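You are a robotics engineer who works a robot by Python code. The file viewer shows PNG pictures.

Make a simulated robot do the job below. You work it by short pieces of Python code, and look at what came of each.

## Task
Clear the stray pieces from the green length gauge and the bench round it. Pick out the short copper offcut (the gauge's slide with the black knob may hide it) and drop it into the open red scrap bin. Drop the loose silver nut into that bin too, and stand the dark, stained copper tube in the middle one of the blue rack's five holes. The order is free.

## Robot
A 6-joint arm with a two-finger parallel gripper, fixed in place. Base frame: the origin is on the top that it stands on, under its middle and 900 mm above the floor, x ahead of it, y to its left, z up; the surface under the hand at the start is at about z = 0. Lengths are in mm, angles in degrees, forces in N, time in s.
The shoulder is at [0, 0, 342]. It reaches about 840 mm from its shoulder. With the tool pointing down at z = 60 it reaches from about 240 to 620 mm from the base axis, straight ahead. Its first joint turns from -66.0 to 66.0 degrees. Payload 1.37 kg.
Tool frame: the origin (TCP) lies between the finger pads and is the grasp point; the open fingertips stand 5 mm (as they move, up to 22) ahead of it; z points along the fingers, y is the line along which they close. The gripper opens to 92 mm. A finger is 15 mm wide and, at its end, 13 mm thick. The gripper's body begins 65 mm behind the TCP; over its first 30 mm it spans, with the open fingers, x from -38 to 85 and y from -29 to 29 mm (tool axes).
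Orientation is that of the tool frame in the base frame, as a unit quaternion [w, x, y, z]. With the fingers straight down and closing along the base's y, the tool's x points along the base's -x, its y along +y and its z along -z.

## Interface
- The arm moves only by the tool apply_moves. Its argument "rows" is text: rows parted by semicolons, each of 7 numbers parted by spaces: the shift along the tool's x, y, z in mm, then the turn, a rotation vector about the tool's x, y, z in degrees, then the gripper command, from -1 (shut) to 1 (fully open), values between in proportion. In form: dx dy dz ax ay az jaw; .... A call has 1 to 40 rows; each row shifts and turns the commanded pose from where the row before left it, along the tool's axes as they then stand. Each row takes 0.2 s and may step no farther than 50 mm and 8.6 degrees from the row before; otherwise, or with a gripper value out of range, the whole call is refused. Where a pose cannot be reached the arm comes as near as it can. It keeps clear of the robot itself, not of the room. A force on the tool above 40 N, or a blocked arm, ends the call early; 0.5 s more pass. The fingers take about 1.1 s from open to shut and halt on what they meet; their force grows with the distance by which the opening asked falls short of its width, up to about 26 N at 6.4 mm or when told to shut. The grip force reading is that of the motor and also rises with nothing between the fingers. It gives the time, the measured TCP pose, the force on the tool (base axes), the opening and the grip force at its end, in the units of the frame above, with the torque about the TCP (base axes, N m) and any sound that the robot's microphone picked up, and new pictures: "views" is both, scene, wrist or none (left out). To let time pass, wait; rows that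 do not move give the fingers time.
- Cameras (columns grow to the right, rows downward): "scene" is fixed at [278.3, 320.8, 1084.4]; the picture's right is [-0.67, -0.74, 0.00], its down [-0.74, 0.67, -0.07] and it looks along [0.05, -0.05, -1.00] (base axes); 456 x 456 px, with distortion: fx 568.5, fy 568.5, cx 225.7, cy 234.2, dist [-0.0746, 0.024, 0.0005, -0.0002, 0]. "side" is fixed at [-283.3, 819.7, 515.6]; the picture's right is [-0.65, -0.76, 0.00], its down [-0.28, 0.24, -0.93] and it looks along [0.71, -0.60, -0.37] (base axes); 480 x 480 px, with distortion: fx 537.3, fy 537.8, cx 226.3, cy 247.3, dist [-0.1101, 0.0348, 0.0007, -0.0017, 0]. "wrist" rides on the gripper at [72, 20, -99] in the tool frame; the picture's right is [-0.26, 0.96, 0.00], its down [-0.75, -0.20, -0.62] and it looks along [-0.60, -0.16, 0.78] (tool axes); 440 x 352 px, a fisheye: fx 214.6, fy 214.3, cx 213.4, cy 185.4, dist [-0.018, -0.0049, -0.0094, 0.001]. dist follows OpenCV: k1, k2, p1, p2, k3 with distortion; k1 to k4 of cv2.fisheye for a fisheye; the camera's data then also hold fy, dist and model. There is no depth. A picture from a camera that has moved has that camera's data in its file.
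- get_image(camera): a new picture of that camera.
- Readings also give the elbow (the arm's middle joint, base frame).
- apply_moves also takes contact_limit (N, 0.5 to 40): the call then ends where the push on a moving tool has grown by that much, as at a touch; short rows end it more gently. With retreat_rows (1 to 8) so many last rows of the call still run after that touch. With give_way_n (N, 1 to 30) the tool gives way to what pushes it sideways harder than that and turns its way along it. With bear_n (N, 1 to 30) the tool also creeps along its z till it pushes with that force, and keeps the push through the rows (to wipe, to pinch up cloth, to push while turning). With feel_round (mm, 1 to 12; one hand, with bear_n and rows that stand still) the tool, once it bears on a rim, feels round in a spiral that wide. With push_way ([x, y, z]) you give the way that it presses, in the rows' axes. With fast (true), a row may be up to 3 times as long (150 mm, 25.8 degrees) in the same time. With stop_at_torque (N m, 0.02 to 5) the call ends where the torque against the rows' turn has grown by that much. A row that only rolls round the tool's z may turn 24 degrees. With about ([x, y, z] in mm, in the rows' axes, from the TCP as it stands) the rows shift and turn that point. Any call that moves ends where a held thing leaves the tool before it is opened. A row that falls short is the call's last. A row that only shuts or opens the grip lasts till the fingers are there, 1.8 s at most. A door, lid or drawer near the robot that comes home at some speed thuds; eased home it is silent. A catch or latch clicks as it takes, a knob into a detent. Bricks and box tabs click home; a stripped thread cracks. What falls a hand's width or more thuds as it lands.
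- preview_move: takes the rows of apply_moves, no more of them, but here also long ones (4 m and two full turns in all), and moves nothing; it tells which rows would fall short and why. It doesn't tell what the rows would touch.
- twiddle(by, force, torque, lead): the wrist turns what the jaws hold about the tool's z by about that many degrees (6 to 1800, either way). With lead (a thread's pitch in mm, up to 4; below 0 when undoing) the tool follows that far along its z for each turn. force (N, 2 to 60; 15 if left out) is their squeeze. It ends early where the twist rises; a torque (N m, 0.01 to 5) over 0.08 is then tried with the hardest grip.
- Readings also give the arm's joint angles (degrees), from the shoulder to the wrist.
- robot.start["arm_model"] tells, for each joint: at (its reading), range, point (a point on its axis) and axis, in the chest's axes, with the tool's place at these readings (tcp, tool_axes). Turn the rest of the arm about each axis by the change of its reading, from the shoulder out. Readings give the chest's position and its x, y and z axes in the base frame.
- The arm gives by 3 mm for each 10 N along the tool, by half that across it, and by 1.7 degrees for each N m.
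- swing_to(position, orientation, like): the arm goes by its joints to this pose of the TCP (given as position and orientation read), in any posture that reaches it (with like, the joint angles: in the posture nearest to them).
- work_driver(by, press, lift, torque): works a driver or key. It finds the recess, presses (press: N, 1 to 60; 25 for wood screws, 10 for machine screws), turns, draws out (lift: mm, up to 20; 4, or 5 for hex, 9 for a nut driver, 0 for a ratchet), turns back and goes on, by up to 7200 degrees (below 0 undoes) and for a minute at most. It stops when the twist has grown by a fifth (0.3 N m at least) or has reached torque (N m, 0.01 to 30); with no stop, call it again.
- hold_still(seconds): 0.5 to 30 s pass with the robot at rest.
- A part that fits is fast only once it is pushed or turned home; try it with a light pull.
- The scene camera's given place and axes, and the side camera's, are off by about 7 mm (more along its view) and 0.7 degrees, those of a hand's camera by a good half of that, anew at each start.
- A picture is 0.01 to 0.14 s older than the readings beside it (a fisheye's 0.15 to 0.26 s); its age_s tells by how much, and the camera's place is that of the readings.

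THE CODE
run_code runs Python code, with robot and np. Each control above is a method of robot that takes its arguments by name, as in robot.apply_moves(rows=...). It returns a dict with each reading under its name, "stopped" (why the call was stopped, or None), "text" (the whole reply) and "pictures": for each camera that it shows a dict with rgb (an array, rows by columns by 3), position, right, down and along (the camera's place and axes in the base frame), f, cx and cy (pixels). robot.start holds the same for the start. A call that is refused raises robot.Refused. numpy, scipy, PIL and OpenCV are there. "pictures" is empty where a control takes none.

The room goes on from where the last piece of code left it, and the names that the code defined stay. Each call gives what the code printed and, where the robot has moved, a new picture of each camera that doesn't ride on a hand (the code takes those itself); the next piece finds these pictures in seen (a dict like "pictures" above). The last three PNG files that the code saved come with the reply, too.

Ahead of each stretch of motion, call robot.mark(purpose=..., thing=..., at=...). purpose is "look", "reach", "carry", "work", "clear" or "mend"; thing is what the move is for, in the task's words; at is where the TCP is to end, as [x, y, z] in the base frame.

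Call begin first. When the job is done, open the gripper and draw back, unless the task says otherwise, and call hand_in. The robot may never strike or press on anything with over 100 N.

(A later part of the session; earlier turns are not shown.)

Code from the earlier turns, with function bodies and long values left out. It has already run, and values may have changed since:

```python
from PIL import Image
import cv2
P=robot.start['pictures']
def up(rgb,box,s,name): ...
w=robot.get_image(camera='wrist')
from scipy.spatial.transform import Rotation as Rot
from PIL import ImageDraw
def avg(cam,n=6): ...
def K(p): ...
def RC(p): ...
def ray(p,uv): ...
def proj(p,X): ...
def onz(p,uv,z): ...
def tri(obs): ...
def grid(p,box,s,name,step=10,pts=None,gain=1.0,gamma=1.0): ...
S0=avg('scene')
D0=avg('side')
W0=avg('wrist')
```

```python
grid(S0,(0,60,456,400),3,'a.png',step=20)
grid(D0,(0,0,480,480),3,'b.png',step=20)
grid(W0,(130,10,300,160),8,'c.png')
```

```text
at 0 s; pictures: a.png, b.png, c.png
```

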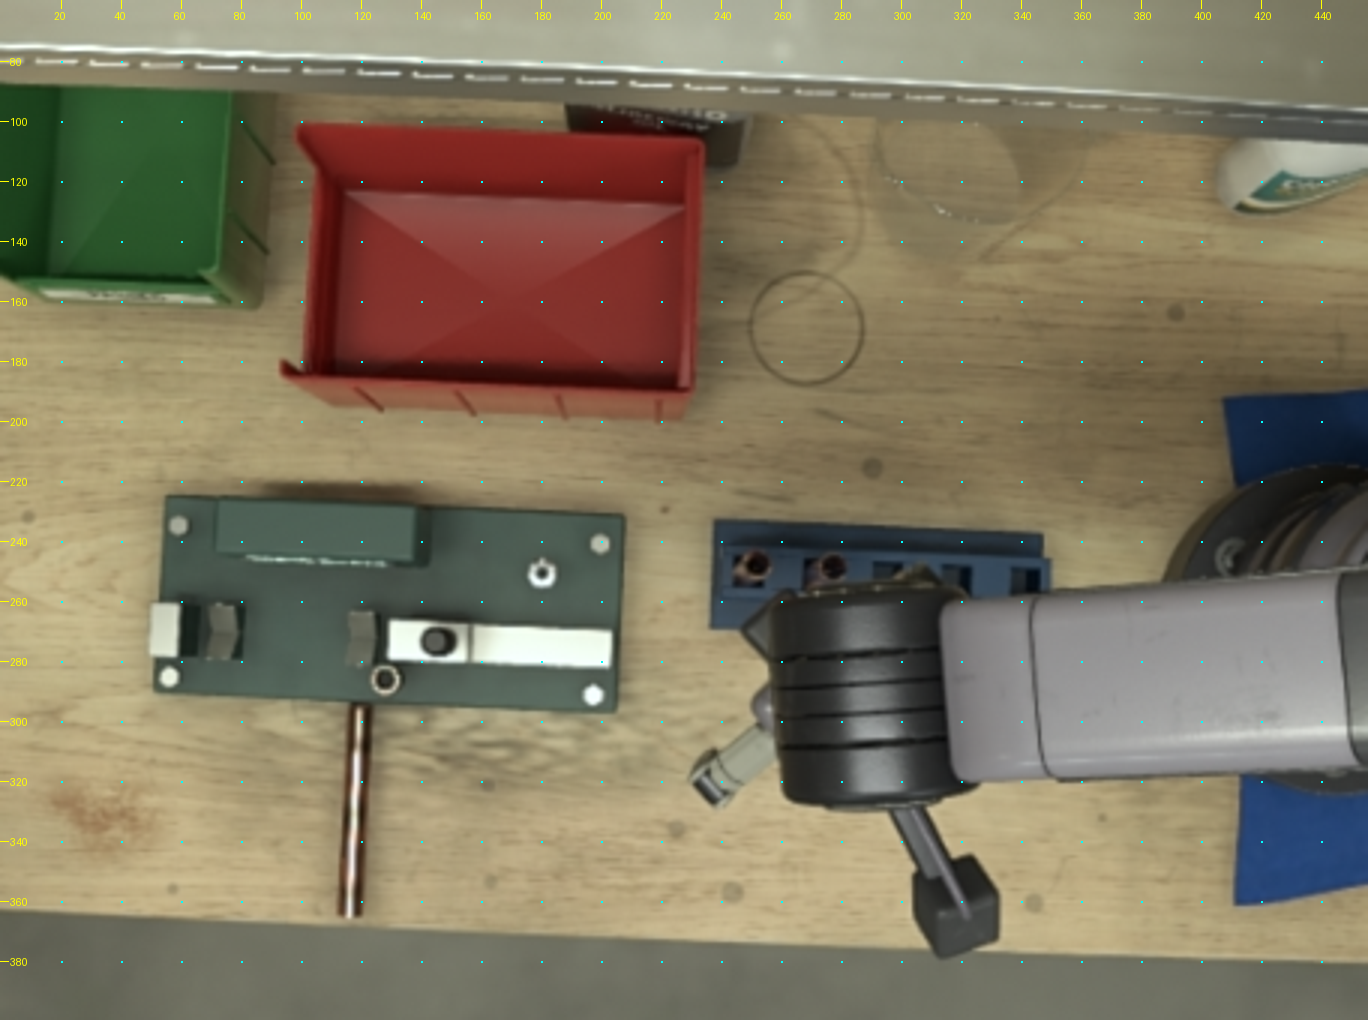

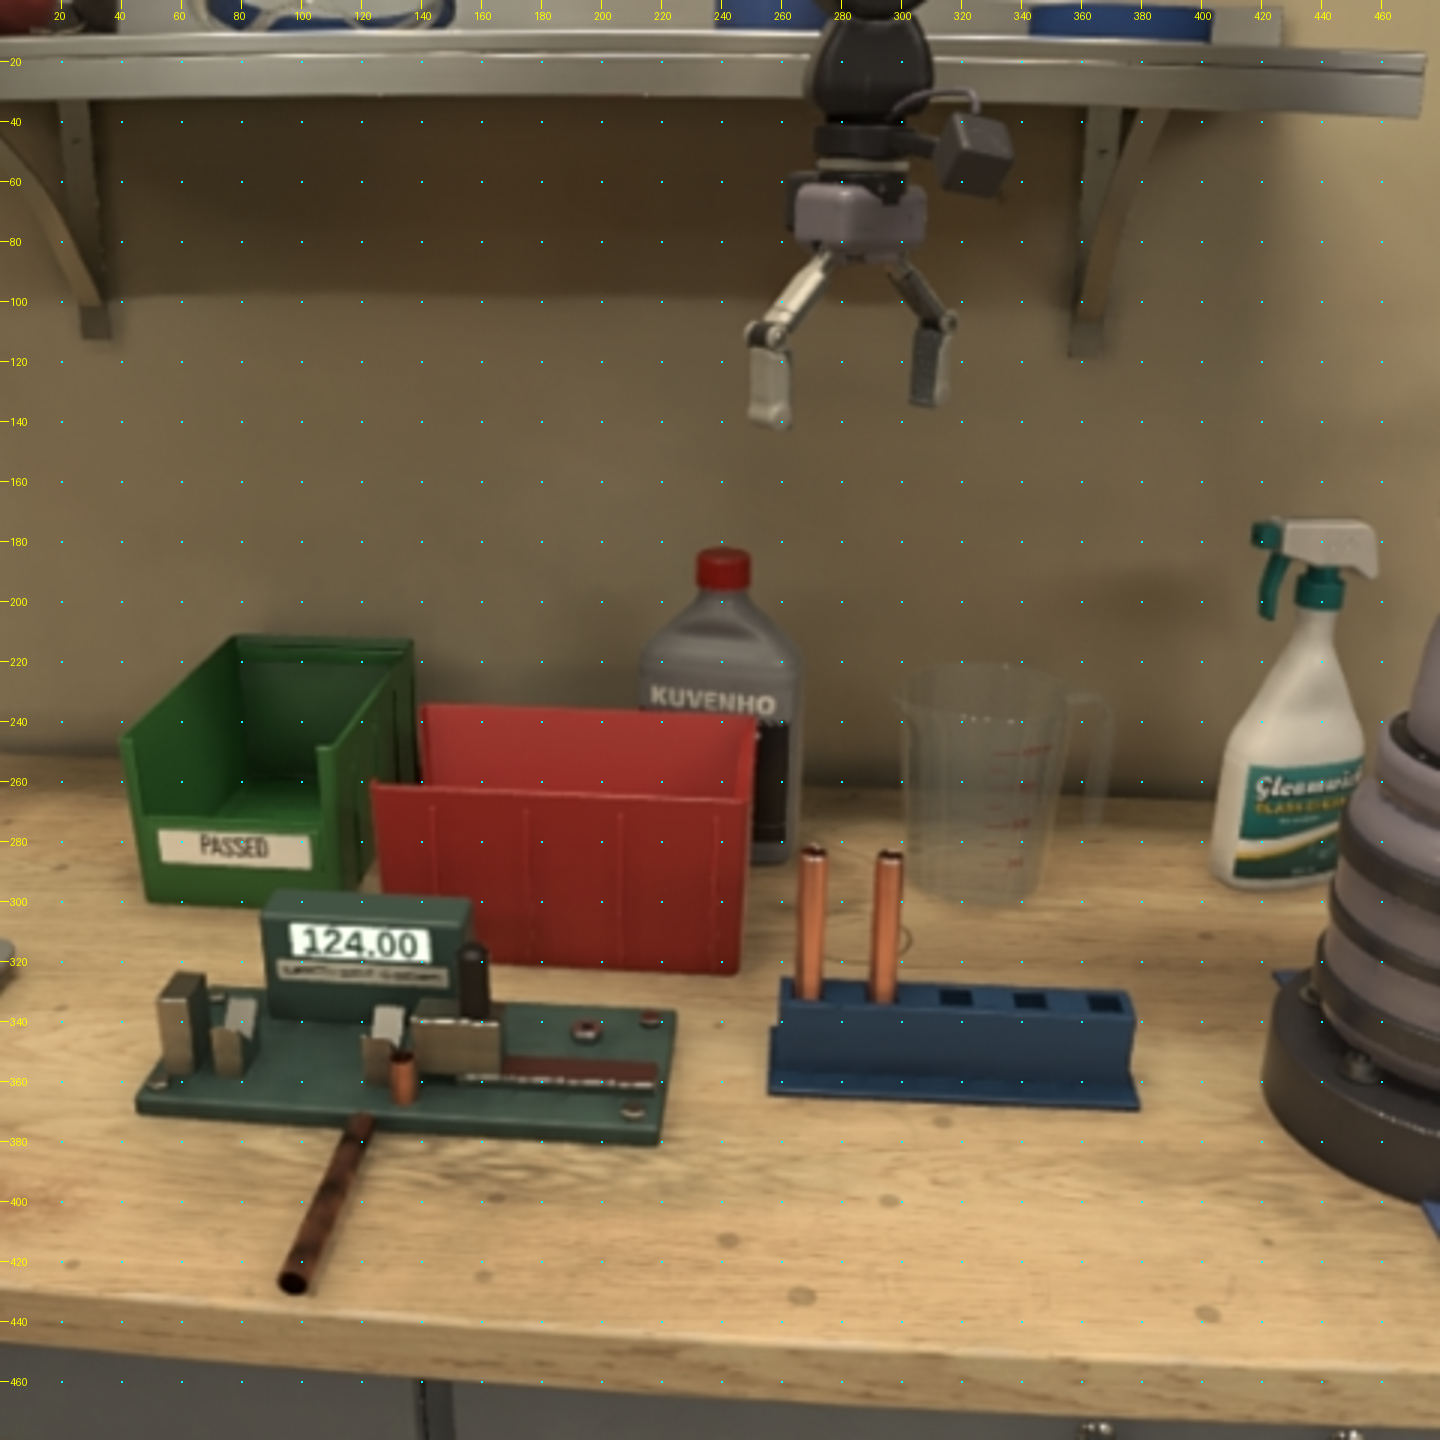

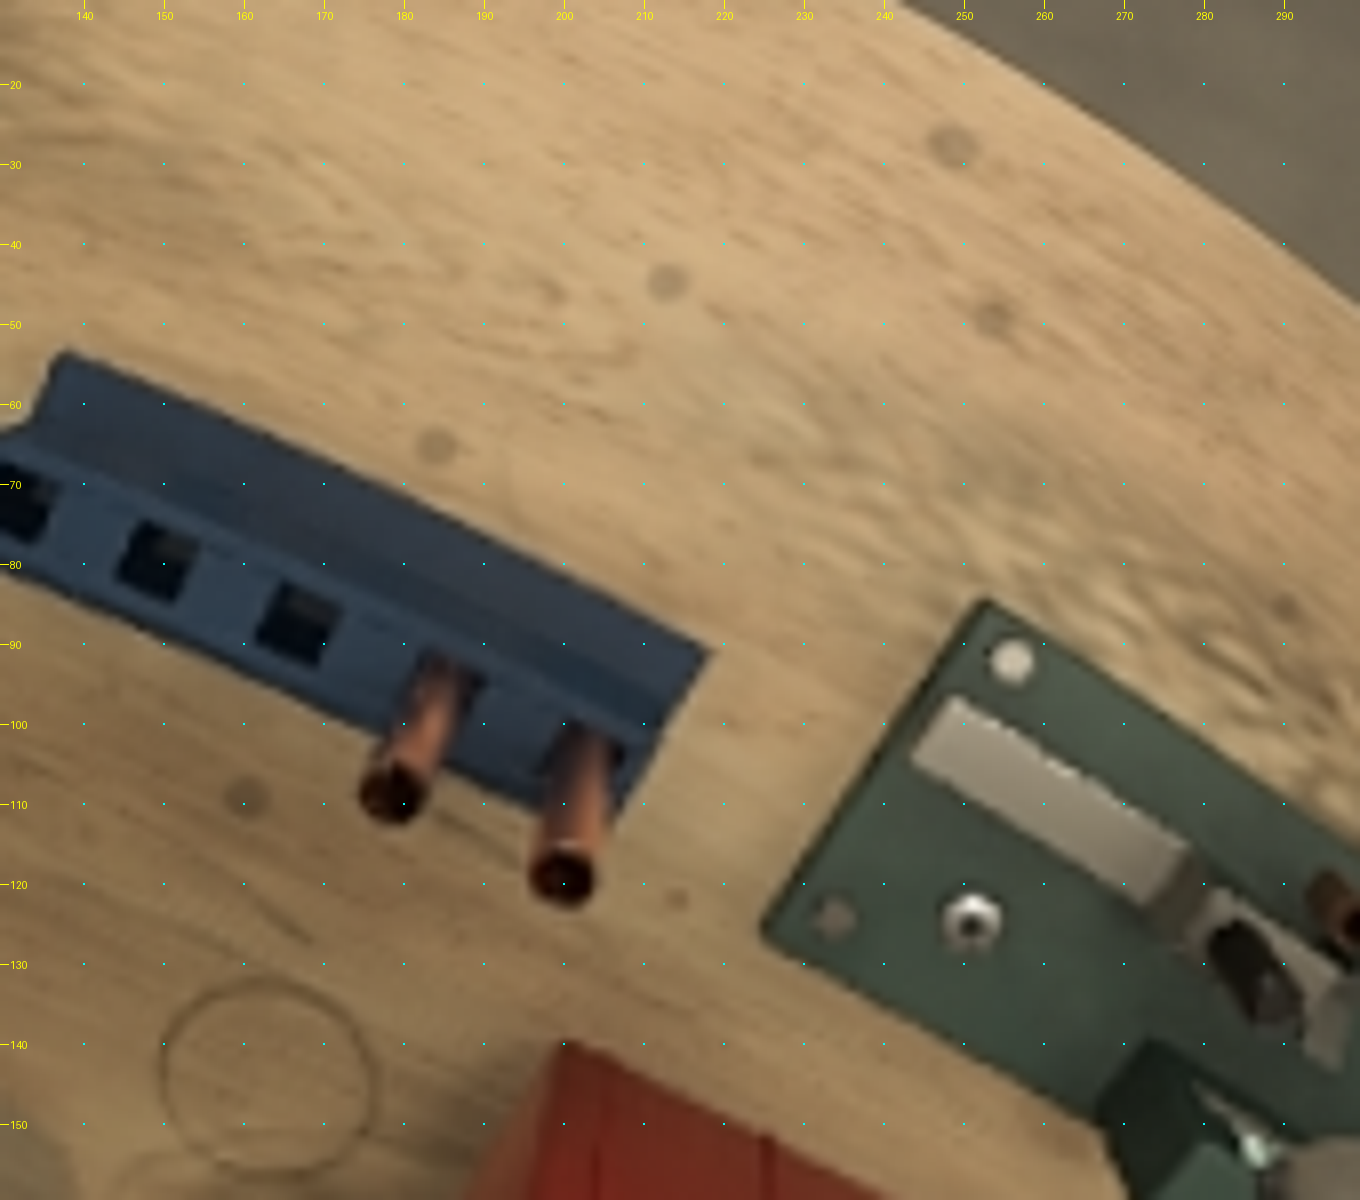

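```python
from scipy.optimize import least_squares
def Rq(q): return Rot.from_quat([q[1],q[2],q[3],q[0]]).as_matrix()
views={'S':(S0,'S',None),'D':(D0,'D',None),'W0':(W0,'W',None)}
obs={
'sA':dict(S=(162.2,321.2),D=(165,398.8),W0=(290,85.4)),
'sB':dict(S=(163,353.3),D=(160.5,425)),
'sC':dict(S=(225,336),D=(242,412.8),W0=(253.7,49.2)),
'sD':dict(S=(243.5,356.7),D=(266.6,431.6),W0=(248.5,27.8)),
'sE':dict(D=(295.7,399.8),W0=(212.9,44.8)),
'sF':dict(D=(313.5,373.5),W0=(184,65.3)),
'sG':dict(S=(290.2,215.5),W0=(160.3,109.2)),
'sH':dict(S=(221,229.3),W0=(214.1,121.9)),
'sI':dict(S=(57,355.8),D=(23.5,421)),
'sJ':dict(S=(344,360.6),D=(401.7,437.5)),
'sR':dict(S=(268.4,168.7),W0=(163,144.6)),
'b1':dict(S=(197.2,291.2),D=(210.5,369),W0=(256,92.1)),
'b2':dict(S=(199.5,240.8),D=(216.3,338.3),W0=(233.8,124.3)),
'b3':dict(S=(55.9,285.2),D=(52,360)),
'b4':dict(S=(59,234.6),D=(71.5,331)),
'nut':dict(S=(180.1,250.7),D=(195.2,341.8),W0=(250.9,125)),
'off':dict(S=(127.9,286),D=(133.4,351.5),W0=(299.4,125)),
'knob':dict(S=(144.4,273.3),D=(157,316.5),W0=(288.7,134.5)),
't1':dict(S=(252,247.9),D=(270.8,283.6),W0=(199.8,119.1)),
't2':dict(S=(277.3,248.2),D=(296.3,284.8),W0=(178.6,108.7)),
'h3':dict(D=(318.1,332.1),W0=(166.7,87.5),S=(295.5,251.7)),
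'h4':dict(D=(342.9,333.1),W0=(149.1,79.6),S=(318.4,252.8)),
'h5':dict(D=(367.8,334.1),W0=(132,72.4),S=(341.4,253.7)),
'tend':dict(S=(116,365.2),D=(97,427.3),W0=(333.5,80.5)),
'r1':dict(S=(230.5,189.5),D=(246.5,266.5),W0=(196,164.3)),
'r2':dict(S=(233.5,107),D=(251.3,238.7),W0=(170,208.5)),
'r3':dict(S=(98.5,101.5),D=(140,234.5),W0=(248,236)),
'r4':dict(S=(93.3,180),D=(123.5,260.7),W0=(280.5,204)),
}
def corr(p,x):
    q=dict(p); R=RC(p); q['position']=p['position']+R@x[:3]
    R2=R@Rot.from_rotvec(np.radians(x[3:])).as_matrix()
    q['right'],q['down'],q['along']=R2.T; return q
CI={'S':0,'D':1,'W':2}
fixed={}  # name -> (xyz, sigma)
def ba(verbose=True):
    global CX,PT,CV
    names=list(obs)
    X0=np.array([tri([(views[v][0],uv) for v,uv in obs[n].items()])[0] if len(obs[n])>1 else fixed[n][0] for n in names])
    def res(x):
        c=x[:18].reshape(3,6);X=x[18:].reshape(-1,3);r=[]
        for v,(p,k,_) in views.items():
            q=corr(p,c[CI[k]]); idx=[i for i,n in enumerate(names) if v in obs[n]]
            if idx: r.append(((proj(q,X[idx])-np.array([obs[names[i]][v] for i in idx]))/0.45).ravel())
        r.append(c[0]/[4,4,6,.45,.45,.45]);r.append(c[1]/[4,4,6,.45,.45,.45]);r.append(c[2]/[2.2,2.2,3.3,.25,.25,.25])
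        r.append(np.array([X[i,2]/0.5 for i,n in enumerate(names) if n[0]=='s']))
        for n,(xyz,sg) in fixed.items(): r.append((X[names.index(n)]-xyz)/sg)
        return np.concatenate(r)
    s=least_squares(res,np.r_[np.zeros(18),X0.ravel()],loss='soft_l1',f_scale=2)
    CX=s.x[:18].reshape(3,6);PT=dict(zip(names,s.x[18:].reshape(-1,3)))
    CV={v:corr(p,CX[CI[k]]) for v,(p,k,_) in views.items()}
    cov=np.sqrt(np.diag(np.linalg.inv(s.jac.T@s.jac)))
    print(CX.round(2),'cost',s.cost)
    if verbose:
        for i,n in enumerate(names): print(n,PT[n].round(1),cov[18+3*i:21+3*i].round(1),{v:tuple((proj(CV[v],PT[n])[0]-uv).round(1).tolist()) for v,uv in obs[n].items()})
np.set_printoptions(suppress=True,linewidth=160)
ba()
```

```text
[[-0.7   0.32  6.37  0.19  0.96  0.09]
 [ 0.67 -1.45  0.57  0.12  0.06 -0.55]
 [ 0.08  0.88 -3.46 -0.15  0.05  0.07]] cost 22.198948513854397
sA [286.9 451.4   0. ] [2.9 2.6 0.5] {'S': (-0.1, -0.1), 'D': (-0.0, 0.0), 'W0': (-0.0, -0.2)}
sB [241.1 490.5   0. ] [2.9 2.6 0.5] {'S': (-0.1, -0.0), 'D': (0.0, 0.0)}
sC [186.9 382.7   0.1] [2.8 2.5 0.5] {'S': (-0.1, -0.1), 'D': (0.0, 0.1), 'W0': (-0.0, 0.0)}
sD [134.4 383.2  -0.1] [2.8 2.5 0.4] {'S': (-0.0, 0.1), 'D': (-0.1, -0.1), 'W0': (-0.2, -0.0)}
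sE [157.1 298.8  -0. ] [2.9 2.6 0.5] {'D': (-0.0, -0.1), 'W0': (0.0, -0.1)}
sF [185.7 225.1  -0. ] [2.9 2.7 0.5] {'D': (0.0, -0.1), 'W0': (0.1, -0.0)}
sG [271.2 136.9  -0. ] [3.  2.8 0.5] {'S': (0.2, 0.1), 'W0': (0.2, 0.2)}
sH [340.7 252.6  -0. ] [3.  2.7 0.5] {'S': (0.2, -0.1), 'W0': (0.3, -0.0)}
sI [371.4 641.7   0.1] [3.2 2.9 0.5] {'S': (-0.1, -0.1), 'D': (0.1, 0.1)}
sJ [  0.5 248.   -0. ] [3.  2.6 0.5] {'S': (-0.0, 0.0), 'D': (0.0, -0.0)}
sR [365.7 106.7  -0.1] [3.2 3.  0.5] {'S': (0.2, 0.2), 'W0': (0.1, 0.4)}
b1 [284.2 364.2  18.1] [2.8 2.6 1.1] {'S': (-0.0, -0.1), 'D': (0.0, -0.0), 'W0': (0.1, -0.1)}
b2 [350.7 297.9  18.6] [2.9 2.6 1.3] {'S': (0.2, -0.2), 'D': (-0.1, -0.0), 'W0': (0.2, -0.2)}
b3 [468.9 552.1  17.9] [3.2 2.9 1.3] {'S': (-0.1, 0.0), 'D': (0.1, 0.0)}
b4 [536.  485.4  17.9] [3.3 2.9 1.5] {'S': (0.1, -0.0), 'D': (-0.1, -0.0)}
nut [360.9 337.   21.9] [2.9 2.6 1.2] {'S': (0.3, -0.1), 'D': (-0.2, -0.0), 'W0': (0.2, -0.1)}
off [375.7 450.6  40.8] [2.9 2.7 1.1] {'S': (-0.2, -0.0), 'D': (-0.0, -0.1), 'W0': (-0.2, -0.3)}
knob [367.7 407.8  93.5] [2.8 2.5 1.1] {'S': (0.2, -0.1), 'D': (-0.1, 0.0), 'W0': (0.1, -0.0)}
t1 [275.6 243.7 136.9] [2.7 2.4 1.2] {'S': (0.2, -0.3), 'D': (0.0, -0.1), 'W0': (0.4, -0.2)}
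t2 [246.7 213.3 136. ] [2.7 2.4 1.3] {'S': (0.0, 0.0), 'D': (0.0, 0.0), 'W0': (0.1, 0.0)}
h3 [216.8 183.3  48.7] [2.8 2.6 1.3] {'D': (0.1, 0.0), 'W0': (-0.0, 0.1), 'S': (-0.0, 0.0)}
h4 [187.  153.6  48.8] [2.9 2.6 1.3] {'D': (-0.0, 0.0), 'W0': (-0.0, 0.1), 'S': (0.0, 0.1)}
h5 [157.3 123.5  48.7] [2.9 2.7 1.3] {'D': (-0.1, 0.1), 'W0': (-0.2, 0.1), 'S': (0.0, 0.1)}
tend [283.9 568.3   9. ] [2.9 2.7 1. ] {'S': (0.0, -0.2), 'D': (-0.1, -0.1), 'W0': (0.0, -0.4)}
r1 [373.9 204.2 122.9] [2.8 2.6 1.4] {'S': (-0.7, 0.0), 'D': (1.5, 0.1), 'W0': (0.1, 0.2)}
r2 [475.7 102.8 123.7] [3.1 2.9 1.9] {'S': (0.0, -0.1), 'D': (-0.4, -0.3), 'W0': (-0.2, -0.6)}
r3 [638.8 269.2 123.8] [3.4 3.  1.9] {'S': (-0.2, 0.2), 'D': (0.1, 0.1), 'W0': (-0.3, 0.3)}
r4 [541.4 366.  122. ] [3.1 2.8 1.6] {'S': (-0.2, 0.6), 'D': (0.0, 0.2), 'W0': (-0.9, 1.2)}
at 0 s; pictures: none, as the robot has not moved
```

```python
d=(PT['b3']-PT['b1']+PT['b4']-PT['b2']); ang=np.arctan2(d[1],d[0]); print(np.degrees(ang))
U=np.array([np.cos(ang),np.sin(ang),0]);V=np.array([-U[1],U[0],0]);Z=np.array([0,0,1.])
B=np.array([U,V,Z]).T
def uvz(X): return (np.array(X)@B).round(1)
def xyz(u,v,z): return B@np.array([u,v,z],float)
for n in PT: print(n,uvz(PT[n]))
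S,D,W=CV['S'],CV['D'],CV['W0']
def T(n,**k):
    X,r=tri([(CV[v],np.array(uv)) for v,uv in k.items()]); print(n,uvz(X),r); return X
T('slide front-left top',S=(128.6,279.4),D=(136.3,339.5))
T('slide front-right top',S=(155.2,280.5),D=(166.3,341))
T('slide back-left top',S=(129.2,265.8),D=(139.8,332.2))
T('V2 front-left top',S=(115,281.3),D=(119.8,345))
T('V2 front-right top',S=(123.5,281.6),D=(129.5,345.8))
T('V2 back-right top',S=(124,263.3),D=(134.3,335))
T('stop front-right top',S=(59,278.5),D=(62,333))
T('display front right top',S=(137,246.3),D=(153.5,307.6),W0=(280,152.3))
T('display back right top',S=(138,228),D=(157,299.3),W0=(272,163))
T('plate front right top',S=(204.8,297),D=(219.5,375.6),W0=(252.8,84.4))
T('plate front left top',S=(50.6,290.3),D=(44.6,365.3),W0=(334.5,145))
T('rail end front',S=(202.7,282.3),D=(217.5,361.3),W0=(249,96.5))
T('rail end back',S=(203.3,269.4),D=(219,354),W0=(243.3,104.3))
T('bottle cap',D=(240.5,184.5),W0=(166,252.5))
print('tube',[uvz(onz(S,uv,7.5)) for uv in [(119.6,293.7),(116,365.2)]],[uvz(onz(W,uv,7.5)) for uv in [(304.4,119.4),(333.5,80.5)]],uvz(onz(D,(97,427.3),7.5)),uvz(onz(D,(120.5,373.5),7.5)))
print('offcut base',uvz(onz(D,(134.4,366.2),14)))
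print('bench edge',uvz(onz(S,(116,368.3),0)))
for z in (500,530,560,590): print('shelf',z,uvz(onz(S,(200,92),z)),uvz(onz(D,(200,31),z)))
```

```text
45.41039895933608
sA [522.9 112.6   0. ]
sB [518.6 172.7   0. ]
sC [403.7 135.6   0.1]
sD [367.3 173.3  -0.1]
sE [323.1  97.9  -0. ]
sF [290.6  25.8  -0. ]
sG [287.9 -97.   -0. ]
sH [419.1 -65.3  -0. ]
sI [717.7 186.    0.1]
sJ [177.  173.8  -0. ]
sR [ 332.8 -185.5   -0.1]
b1 [458.8  53.3  18.1]
b2 [458.3 -40.7  18.6]
b3 [722.4  53.6  17.9]
b4 [722.  -41.   17.9]
nut [493.3 -20.4  21.9]
off [584.6  48.8  40.8]
knob [548.5  24.4  93.5]
t1 [367.  -25.2 136.9]
t2 [325.1 -25.9 136. ]
h3 [282.7 -25.7  48.7]
h4 [240.7 -25.4  48.8]
h5 [198.4 -25.4  48.7]
tend [604.  196.8   9. ]
r1 [ 407.9 -122.9  122.9]
r2 [ 407.2 -266.6  123.7]
r3 [ 640.1 -266.   123.8]
r4 [ 640.7 -128.6  122. ]
slide front-left top [581.5  36.7  55.9] [array([-0.1,  0. ]), array([0.1, 0. ])]
slide front-right top [533.   36.5  56. ] [array([ 0.3, -0. ]), array([-0.4, -0. ])]
slide back-left top [581.5  12.2  55.3] [array([ 0.1, -0. ]), array([-0.1, -0. ])]
V2 front-left top [607.9  41.3  46.7] [array([-0.4,  0.1]), array([0.4, 0. ])]
V2 front-right top [592.2  41.1  46.1] [array([-0.2,  0. ]), array([0.2, 0. ])]
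V2 back-right top [592.4   8.   46.7] [array([ 0.1, -0. ]), array([-0.1, -0. ])]
stop front-right top [704.8  40.3  62.7] [array([-0.,  0.]), array([0., 0.])]
display front right top [564.7 -22.7  84.2] [array([ 0.4, -0.4]), array([-0.4, -0.2]), array([ 0.2, -0.3])]
display back right top [565.2 -54.8  84.3] [array([ 0.1, -0.4]), array([-0.5, -0.5]), array([-0.1, -0.7])]
plate front right top [443.9  63.8  13.7] [array([0.3, 0. ]), array([-0.3,  0. ]), array([-0.,  0.])]
plate front left top [732.6  63.2  13.5] [array([ 0.1, -0.2]), array([-0.3, -0.2]), array([-0. , -0.2])]
rail end front [449.4  36.4  22.4] [array([-0.1, -0.1]), array([-0.2, -0.1]), array([-0.1, -0.2])]
rail end back [449.1  13.   21.1] [array([0. , 0.1]), array([-0.3, -0. ]), array([-0.2,  0. ])]
bottle cap [ 430.4 -308.   225.6] [array([1.1, 0.7]), array([0.8, 0.8])]
tube [array([604.3,  64.5,   7.5]), array([604.3, 197.4,   7.5])] [array([606.6,  64.5,   7.5]), array([605.6, 196.2,   7.5])] [604.4 195.3   7.5] [604.2  64.5   7.5]
offcut base [584.   51.2  14. ]
bench edge [605.2 204.3   0. ]
shelf 500 [ 449.6 -165.3  500. ] [ 196.5 2328.3  500. ]
shelf 530 [ 448.3 -155.3  530. ] [ 533.  -453.6  530. ]
shelf 560 [ 447.  -145.4  560. ] [  869.5 -3235.6   560. ]
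shelf 590 [ 445.7 -135.4  590. ] [ 1206.  -6017.5   590. ]
at 0 s; pictures: none, as the robot has not moved
```

```python
AM=robot.start['arm_model'];CH=np.array(robot.start['chest position'])
def fk(q):
    R=np.eye(3);t=np.zeros(3);pts=[]
    for i in range(7):
        p=np.array(AM['point'][i]);a=np.array(AM['axis'][i]);pts.append(R@p+t+CH)
        if np.linalg.norm(a)>0:
            Ri=Rot.from_rotvec(a/np.linalg.norm(a)*np.radians(q[i]-AM['at'][i])).as_matrix()
            t=R@(p-Ri@p)+t;R=R@Ri
    return R@np.array(AM['tcp'])+t+CH,R@np.array(AM['tool_axes']).T,np.array(pts)
IDX=[0,1,3,4,5,6];RG=np.array(AM['range'])[IDX]
def ik(p,R,q0):
    def f(x):
        q=np.zeros(7);q[IDX]=x;pp,RR,_=fk(q)
        return np.r_[pp-p,200*Rot.from_matrix(RR@R.T).as_rotvec()]
    s=least_squares(f,np.clip(np.array(q0)[IDX],RG[:,0]+.01,RG[:,1]-.01),bounds=(RG[:,0],RG[:,1]))
    q=np.zeros(7);q[IDX]=s.x;return q,np.linalg.norm(s.fun)
def rv(a,deg): return Rot.from_rotvec(np.array(a)*np.radians(deg)).as_matrix()
Rd=np.array([V,U,-Z]).T
print(np.linalg.det(Rd))
q=np.array(AM['at'])
def chk(n,p,R):
    global q
    q,e=ik(p,R,q);_,_,pts=fk(q);print(n,q.round(1),round(e,2),'elbow',uvz(pts[3]),'wrist',uvz(pts[5]))
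chk('nut',xyz(493,-20,37),Rd)
for u,v,z in[(560,-170,165),(580,-170,165),(580,-170,90),(590,-170,165)]: chk('bin',xyz(u,v,z),Rd)
chk('off',xyz(584.5,52,45),rv(Z,8)@Rd)
Rt=rv(U,30)@Rd; print(uvz(Rt[:,2]*100))
chk('tube',xyz(604,75,24),Rt)
chk('tube up',xyz(590,90,150),Rt)
chk('mid',xyz(450,70,200),rv(Z,-15)@rv(U,-15)@Rd)
for yaw in(-40,-35,-32,-30):
    Ri=rv(Z,yaw)@rv(U,-60)@Rd
    for z in(180,120): chk('ins %d'%yaw,xyz(282.7,-25.7,z)-18*Ri[:,2],Ri)
grid(D0,(235,20,345,150),9,'a.png',gamma=.7)
grid(S0,(220,250,345,385),8,'b.png',gamma=.7)
grid(W0,(90,140,360,352),5,'c.png',gamma=.7)
```

```text
1.0
nut [-43.2  64.9   0.   87.7  -0.   27.5  87.8] 0.0 elbow [336.2 -14.1 466.9] wrist [493.  -20.1 231. ]
bin [-28.7  62.1   0.   60.   -0.   57.9  73.3] 0.0 elbow [316.1 -96.7 482.9] wrist [ 560.  -170.1  359. ]
bin [-29.2  66.1   0.   50.8  -0.   63.1  73.8] 0.0 elbow [325.6 -96.2 459.4] wrist [ 580.  -170.1  359. ]
bin [-29.2  73.8   0.   49.4  -0.   56.8  73.8] 0.0 elbow [337.7 -99.7 412.8] wrist [ 580.  -170.1  284. ]
bin [-29.5  68.5   0.   45.3  -0.   66.2  74.1] 0.0 elbow [330.5 -95.9 445. ] wrist [ 590.  -170.1  359. ]
off [-50.6  75.9   0.   55.   -0.   49.1  87.2] 0.0 elbow [352.6  30.9 400.2] wrist [584.5  51.9 239. ]
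[  0.   50.  -86.6]
tube [-43.4  86.6   0.   39.4  35.1  60.3  68.5] 0.0 elbow [358.4 -13.6 332.8] wrist [604.  -22.1 192. ]
tube up [-44.8  67.2   0.   57.5  35.   60.7  70.5] 0.0 elbow [341.1  -4.6 453.3] wrist [590.   -7.1 318. ]
mid [-59.9  43.9   0.   94.8 -17.1  50.  131.5] 0.0 elbow [261.1  66.4 579.2] wrist [463.  118.4 387.4]
ins -40 [-61.5  51.2   0.  110.  -29.8  76.  169.3] 0.0 elbow [285.8  81.7 542.9] wrist [400.7 114.9 286.1]
ins -40 [-61.4  60.2   0.  106.9 -30.6  70.9 172. ] 1.4 elbow [312.5  88.9 494. ] wrist [401.6 114.5 226.3]
ins -35 [-63.3  50.6   0.  112.2 -32.9  74.1 169.3] 0.0 elbow [281.   90.1 546.1] wrist [388.  124.7 286.1]
ins -35 [-63.2  59.7   0.  108.9 -33.7  69.2 172. ] 2.4 elbow [308.4  97.9 496.7] wrist [389.7 124.  226.5]
ins -32 [-64.   50.2   0.  113.4 -34.7  73.  169.1] 2.27 elbow [278.6  92.8 548.2] wrist [381.5 127.4 286.5]
ins -32 [-64.   59.4   0.  110.2 -35.6  68.2 172. ] 3.5 elbow [306.2 102.1 498.4] wrist [382.9 127.9 226.9]
ins -30 [-64.   49.9   0.  114.2 -35.8  72.2 168.7] 6.09 elbow [277.5  92.4 549.8] wrist [378.5 126.4 287.3]
ins -30 [-64.   59.1   0.  111.  -36.9  67.3 172. ] 6.39 elbow [305.5 101.8 499.9] wrist [379.6 126.7 227.6]
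at 0 s; pictures: a.png, b.png, c.png
```

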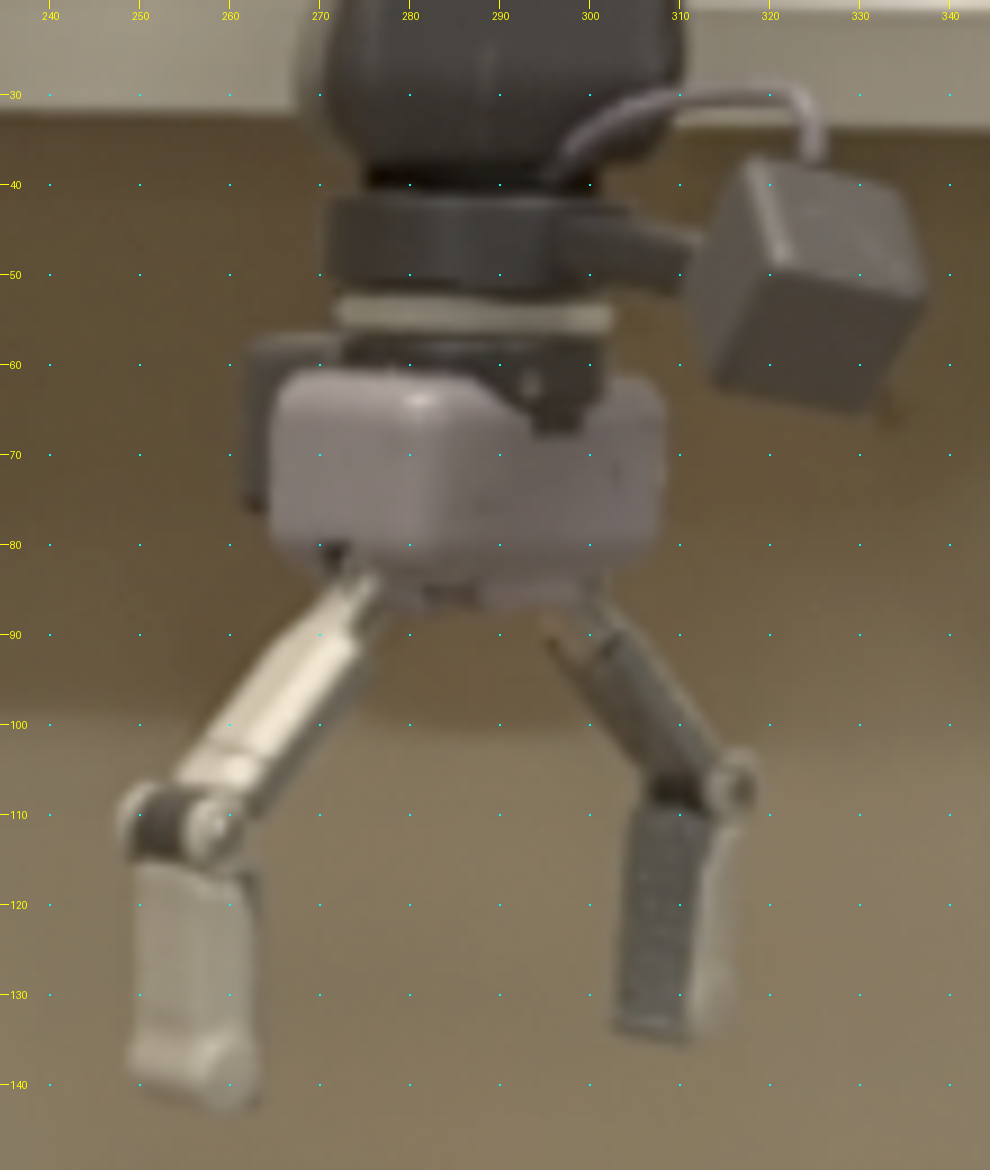

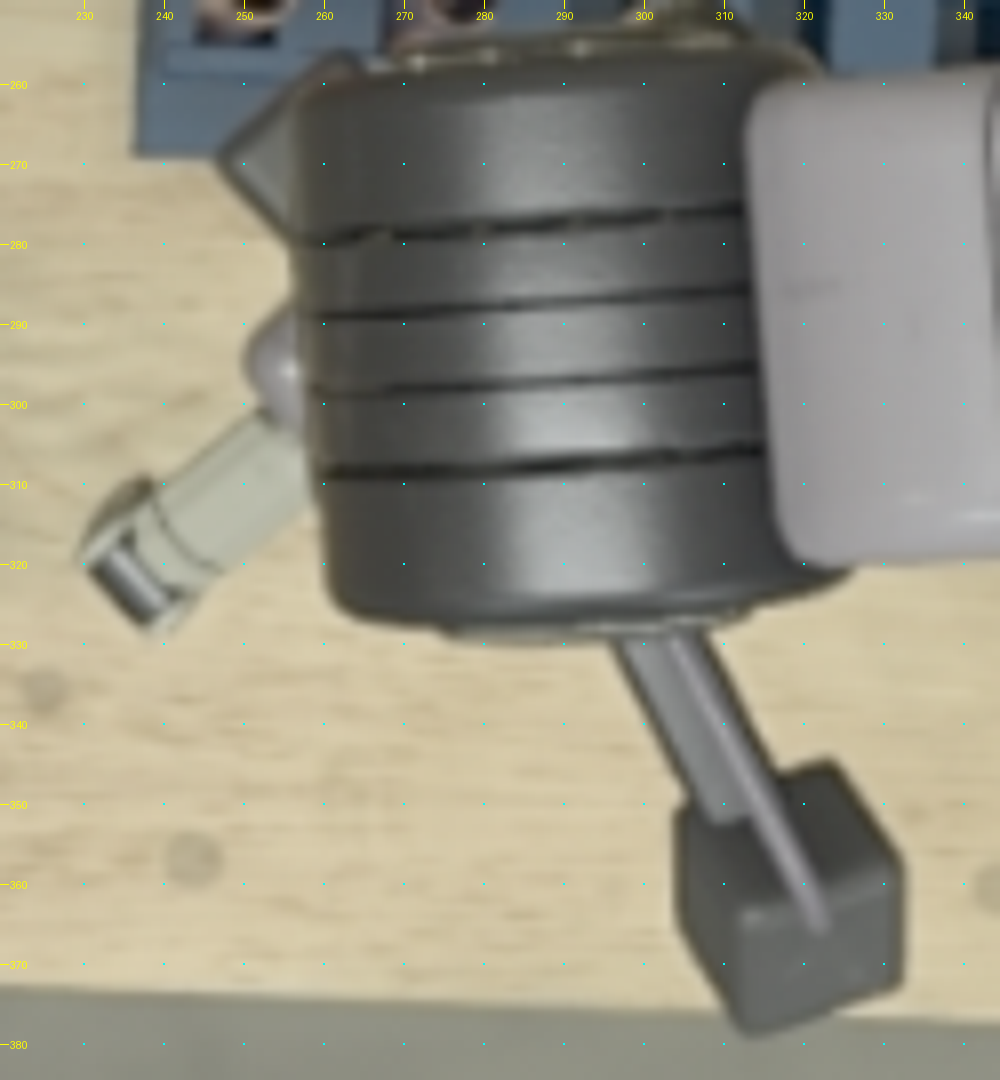

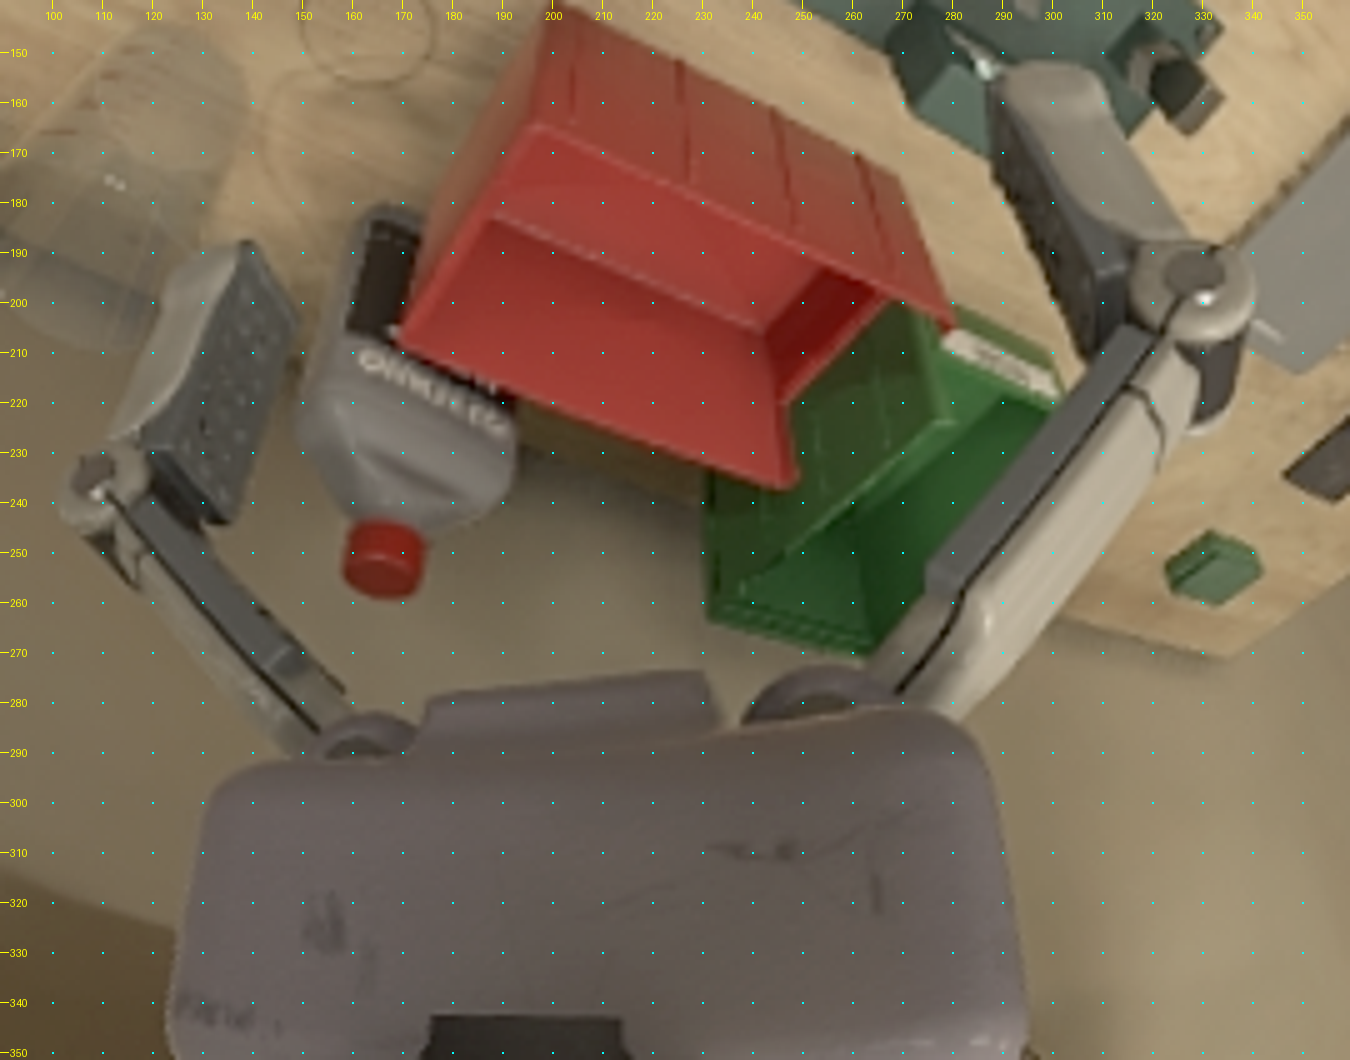

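```python
for th in (20,30,35,40,45):
  for yaw in(-45,-40,-35,-30,-25):
    Ri=rv(Z,yaw)@rv(U,th-90)@Rd
    q=np.array([-61,55,0,110,-30,70,165.])
    chk('th %d yaw %d'%(th,yaw),xyz(282.7,-25.7,117)-17*Ri[:,2],Ri)
print('camera up')
Rf=Rd@rv([0,0,1],180)
for th in (10,20,30):
  q=np.array([-43,80,0,40,20,60,-100.]);Ri=rv(U,th)@Rf
  chk('pick',xyz(604,85,7.5)-17*Ri[:,2],Ri); print('cam',uvz(xyz(604,85,7.5)-17*Ri[:,2]+Ri@np.array([80,22,-110])))
  for yaw in(-40,-35):
    Ri=rv(Z,yaw)@rv(U,th-90)@Rf
    q=np.array([-61,55,0,110,-30,70,0.])
    chk('th %d yaw %d'%(th,yaw),xyz(282.7,-25.7,117)-17*Ri[:,2],Ri)
R0=Rq(robot.start['orientation']);p0=np.array(robot.start['position'])
tp=[(sx*7.5,sy*46,z) for sx in(1,-1) for sy in(1,-1) for z in (5,-26)]+[(sx,sy*29,z) for sx in(18,-18) for sy in(1,-1) for z in (-68,-96)]+[(-38,sy*15,z) for sy in(1,-1) for z in (-72,-100)]
X=np.array(tp)@R0.T+p0
grid(D0,(235,20,345,150),9,'a.png',gamma=.7,pts=proj(D,X))
grid(W0,(90,140,360,352),5,'c.png',gamma=.7,pts=proj(W,X))
```

```text
th 20 yaw -45 [-60.5  66.9   0.   98.8 -27.9  82.5 172. ] 3.2 elbow [328.8  87.9 455. ] wrist [424.5 113.7 189.6]
th 20 yaw -40 [-62.4  66.4   0.  100.9 -30.8  80.8 172. ] 3.87 elbow [324.7  98.5 457.8] wrist [412.3 125.3 189.8]
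th 20 yaw -35 [-64.   65.9   0.  103.  -33.8  79.  172. ] 5.51 elbow [320.9 107.  460.8] wrist [400.6 133.8 190.2]
th 20 yaw -30 [-64.   65.3   0.  105.  -36.8  77.  172. ] 14.25 elbow [319.7 106.6 464.3] wrist [393.3 131.4 191.9]
th 20 yaw -25 [-64.   64.6   0.  107.1 -40.1  74.9 172. ] 24.34 elbow [318.3 106.2 468.3] wrist [385.3 128.7 194. ]
th 30 yaw -45 [-59.5  61.1   0.  104.8 -27.6  72.3 172. ] 1.64 elbow [317.7  79.  488.6] wrist [412.8 102.9 222.8]
th 30 yaw -40 [-61.3  60.7   0.  106.7 -30.6  70.6 172. ] 2.02 elbow [313.9  88.6 491.2] wrist [401.4 113.6 222.9]
th 30 yaw -35 [-63.1  60.2   0.  108.8 -33.8  68.9 172. ] 3.07 elbow [309.9  97.7 493.8] wrist [389.6 123.1 223.1]
th 30 yaw -30 [-64.   59.7   0.  110.8 -37.   67.1 172. ] 6.33 elbow [306.8 102.3 496.9] wrist [379.4 126.7 224.2]
th 30 yaw -25 [-64.   59.    0.  113.  -40.6  64.8 172. ] 14.94 elbow [305.  101.7 500.9] wrist [370.9 123.8 226.3]
th 35 yaw -45 [-58.9  58.3   0.  107.9 -27.6  67.  172. ] 0.73 elbow [311.2  73.6 504.5] wrist [405.3  96.2 238.2]
th 35 yaw -40 [-60.6  57.9   0.  109.8 -30.8  65.4 172. ] 0.98 elbow [307.6  82.7 506.9] wrist [394.4 106.3 238.3]
th 35 yaw -35 [-62.3  57.5   0.  111.7 -34.   63.8 172. ] 1.88 elbow [303.9  91.2 509.3] wrist [383.2 115.2 238.5]
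th 35 yaw -30 [-63.8  57.    0.  113.7 -37.2  62.2 172. ] 3.42 elbow [300.   99.1 511.8] wrist [371.8 123.  238.8]
th 35 yaw -25 [-64.   56.3   0.  115.8 -40.9  60.  172. ] 9.33 elbow [297.8  99.3 515.5] wrist [362.9 121.1 240.7]
th 40 yaw -45 [-58.1  55.6   0.  111.  -27.7  61.6 171.9] 0.0 elbow [304.3  67.7 519.6] wrist [397.   88.6 252.7]
th 40 yaw -40 [-59.8  55.2   0.  112.8 -31.   60.1 172. ] 0.0 elbow [300.9  76.2 521.8] wrist [386.6  98.1 252.7]
th 40 yaw -35 [-61.4  54.8   0.  114.7 -34.3  58.5 172. ] 0.66 elbow [297.4  84.  524.1] wrist [375.9 106.4 252.8]
th 40 yaw -30 [-62.8  54.3   0.  116.5 -37.7  57.  172. ] 2.04 elbow [293.9  91.2 526.4] wrist [365.2 113.6 253.2]
th 40 yaw -25 [-64.   53.9   0.  118.4 -41.2  55.4 172. ] 4.16 elbow [290.5  96.8 528.9] wrist [354.8 118.4 253.9]
th 45 yaw -45 [-57.2  53.    0.  114.  -27.8  56.2 171.5] 0.0 elbow [297.1  60.8 533.8] wrist [388.2  79.8 266.3]
th 45 yaw -40 [-58.7  52.6   0.  115.7 -31.2  54.7 171.5] 0.0 elbow [294.   68.6 535.9] wrist [378.6  88.6 266.3]
th 45 yaw -35 [-60.2  52.2   0.  117.6 -34.7  53.2 171.7] 0.0 elbow [290.8  76.  538. ] wrist [368.2  96.5 266.3]
th 45 yaw -30 [-61.6  51.8   0.  119.4 -38.4  51.7 172. ] 0.67 elbow [287.5  82.8 540.1] wrist [357.9 103.2 266.4]
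th 45 yaw -25 [-62.9  51.4   0.  121.1 -42.   50.3 172. ] 2.46 elbow [284.2  88.7 542.2] wrist [348.  108.8 266.9]
camera up
pick [-50.1  83.4   0.   41.9  12.3  54.5 -92.4] 0.0 elbow [357.3  28.2 353.2] wrist [604.   48.4 215.3]
cam [582.  -15.8 118.7]
th 10 yaw -40 [-63.3  72.2   0.   95.9 -31.6  90.1  -6.3] 0.0 elbow [332.6 106.5 422.9] wrist [416.3 133.5 153.6]
th 10 yaw -35 [-64.   71.7   0.   97.8 -34.4  88.4  -6.2] 7.64 elbow [330.7 110.3 425.6] wrist [407.4 136.1 154.1]
pick [ -46.7   84.4    0.    41.8   24.4   55.9 -102.8] 0.0 elbow [358.6   7.2 347.2] wrist [604.   12.9 205.8]
cam [582.  -33.6  99.5]
th 20 yaw -40 [-62.6  66.4   0.  101.3 -31.1  80.5  -6.7] 0.0 elbow [324.4  99.7 457.8] wrist [410.1 126.2 189.1]
th 20 yaw -35 [-64.   65.9   0.  103.4 -34.1  78.6  -6.5] 3.2 elbow [320.9 107.  460.7] wrist [398.7 133.2 189.5]
pick [ -43.6   86.9    0.    39.1   35.1   60.2 -111.4] 0.0 elbow [358.4 -12.6 331.2] wrist [604.  -20.4 190.3]
cam [582.  -47.8  77.5]
th 30 yaw -40 [-61.5  60.7   0.  106.9 -30.9  70.4  -7.3] 0.0 elbow [313.7  89.4 491. ] wrist [400.2 114.3 222.4]
th 30 yaw -35 [-63.3  60.3   0.  109.1 -34.1  68.6  -6.9] 0.0 elbow [309.6  98.9 493.6] wrist [387.5 124.  222.4]
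at 0 s; pictures: a.png, c.png
```

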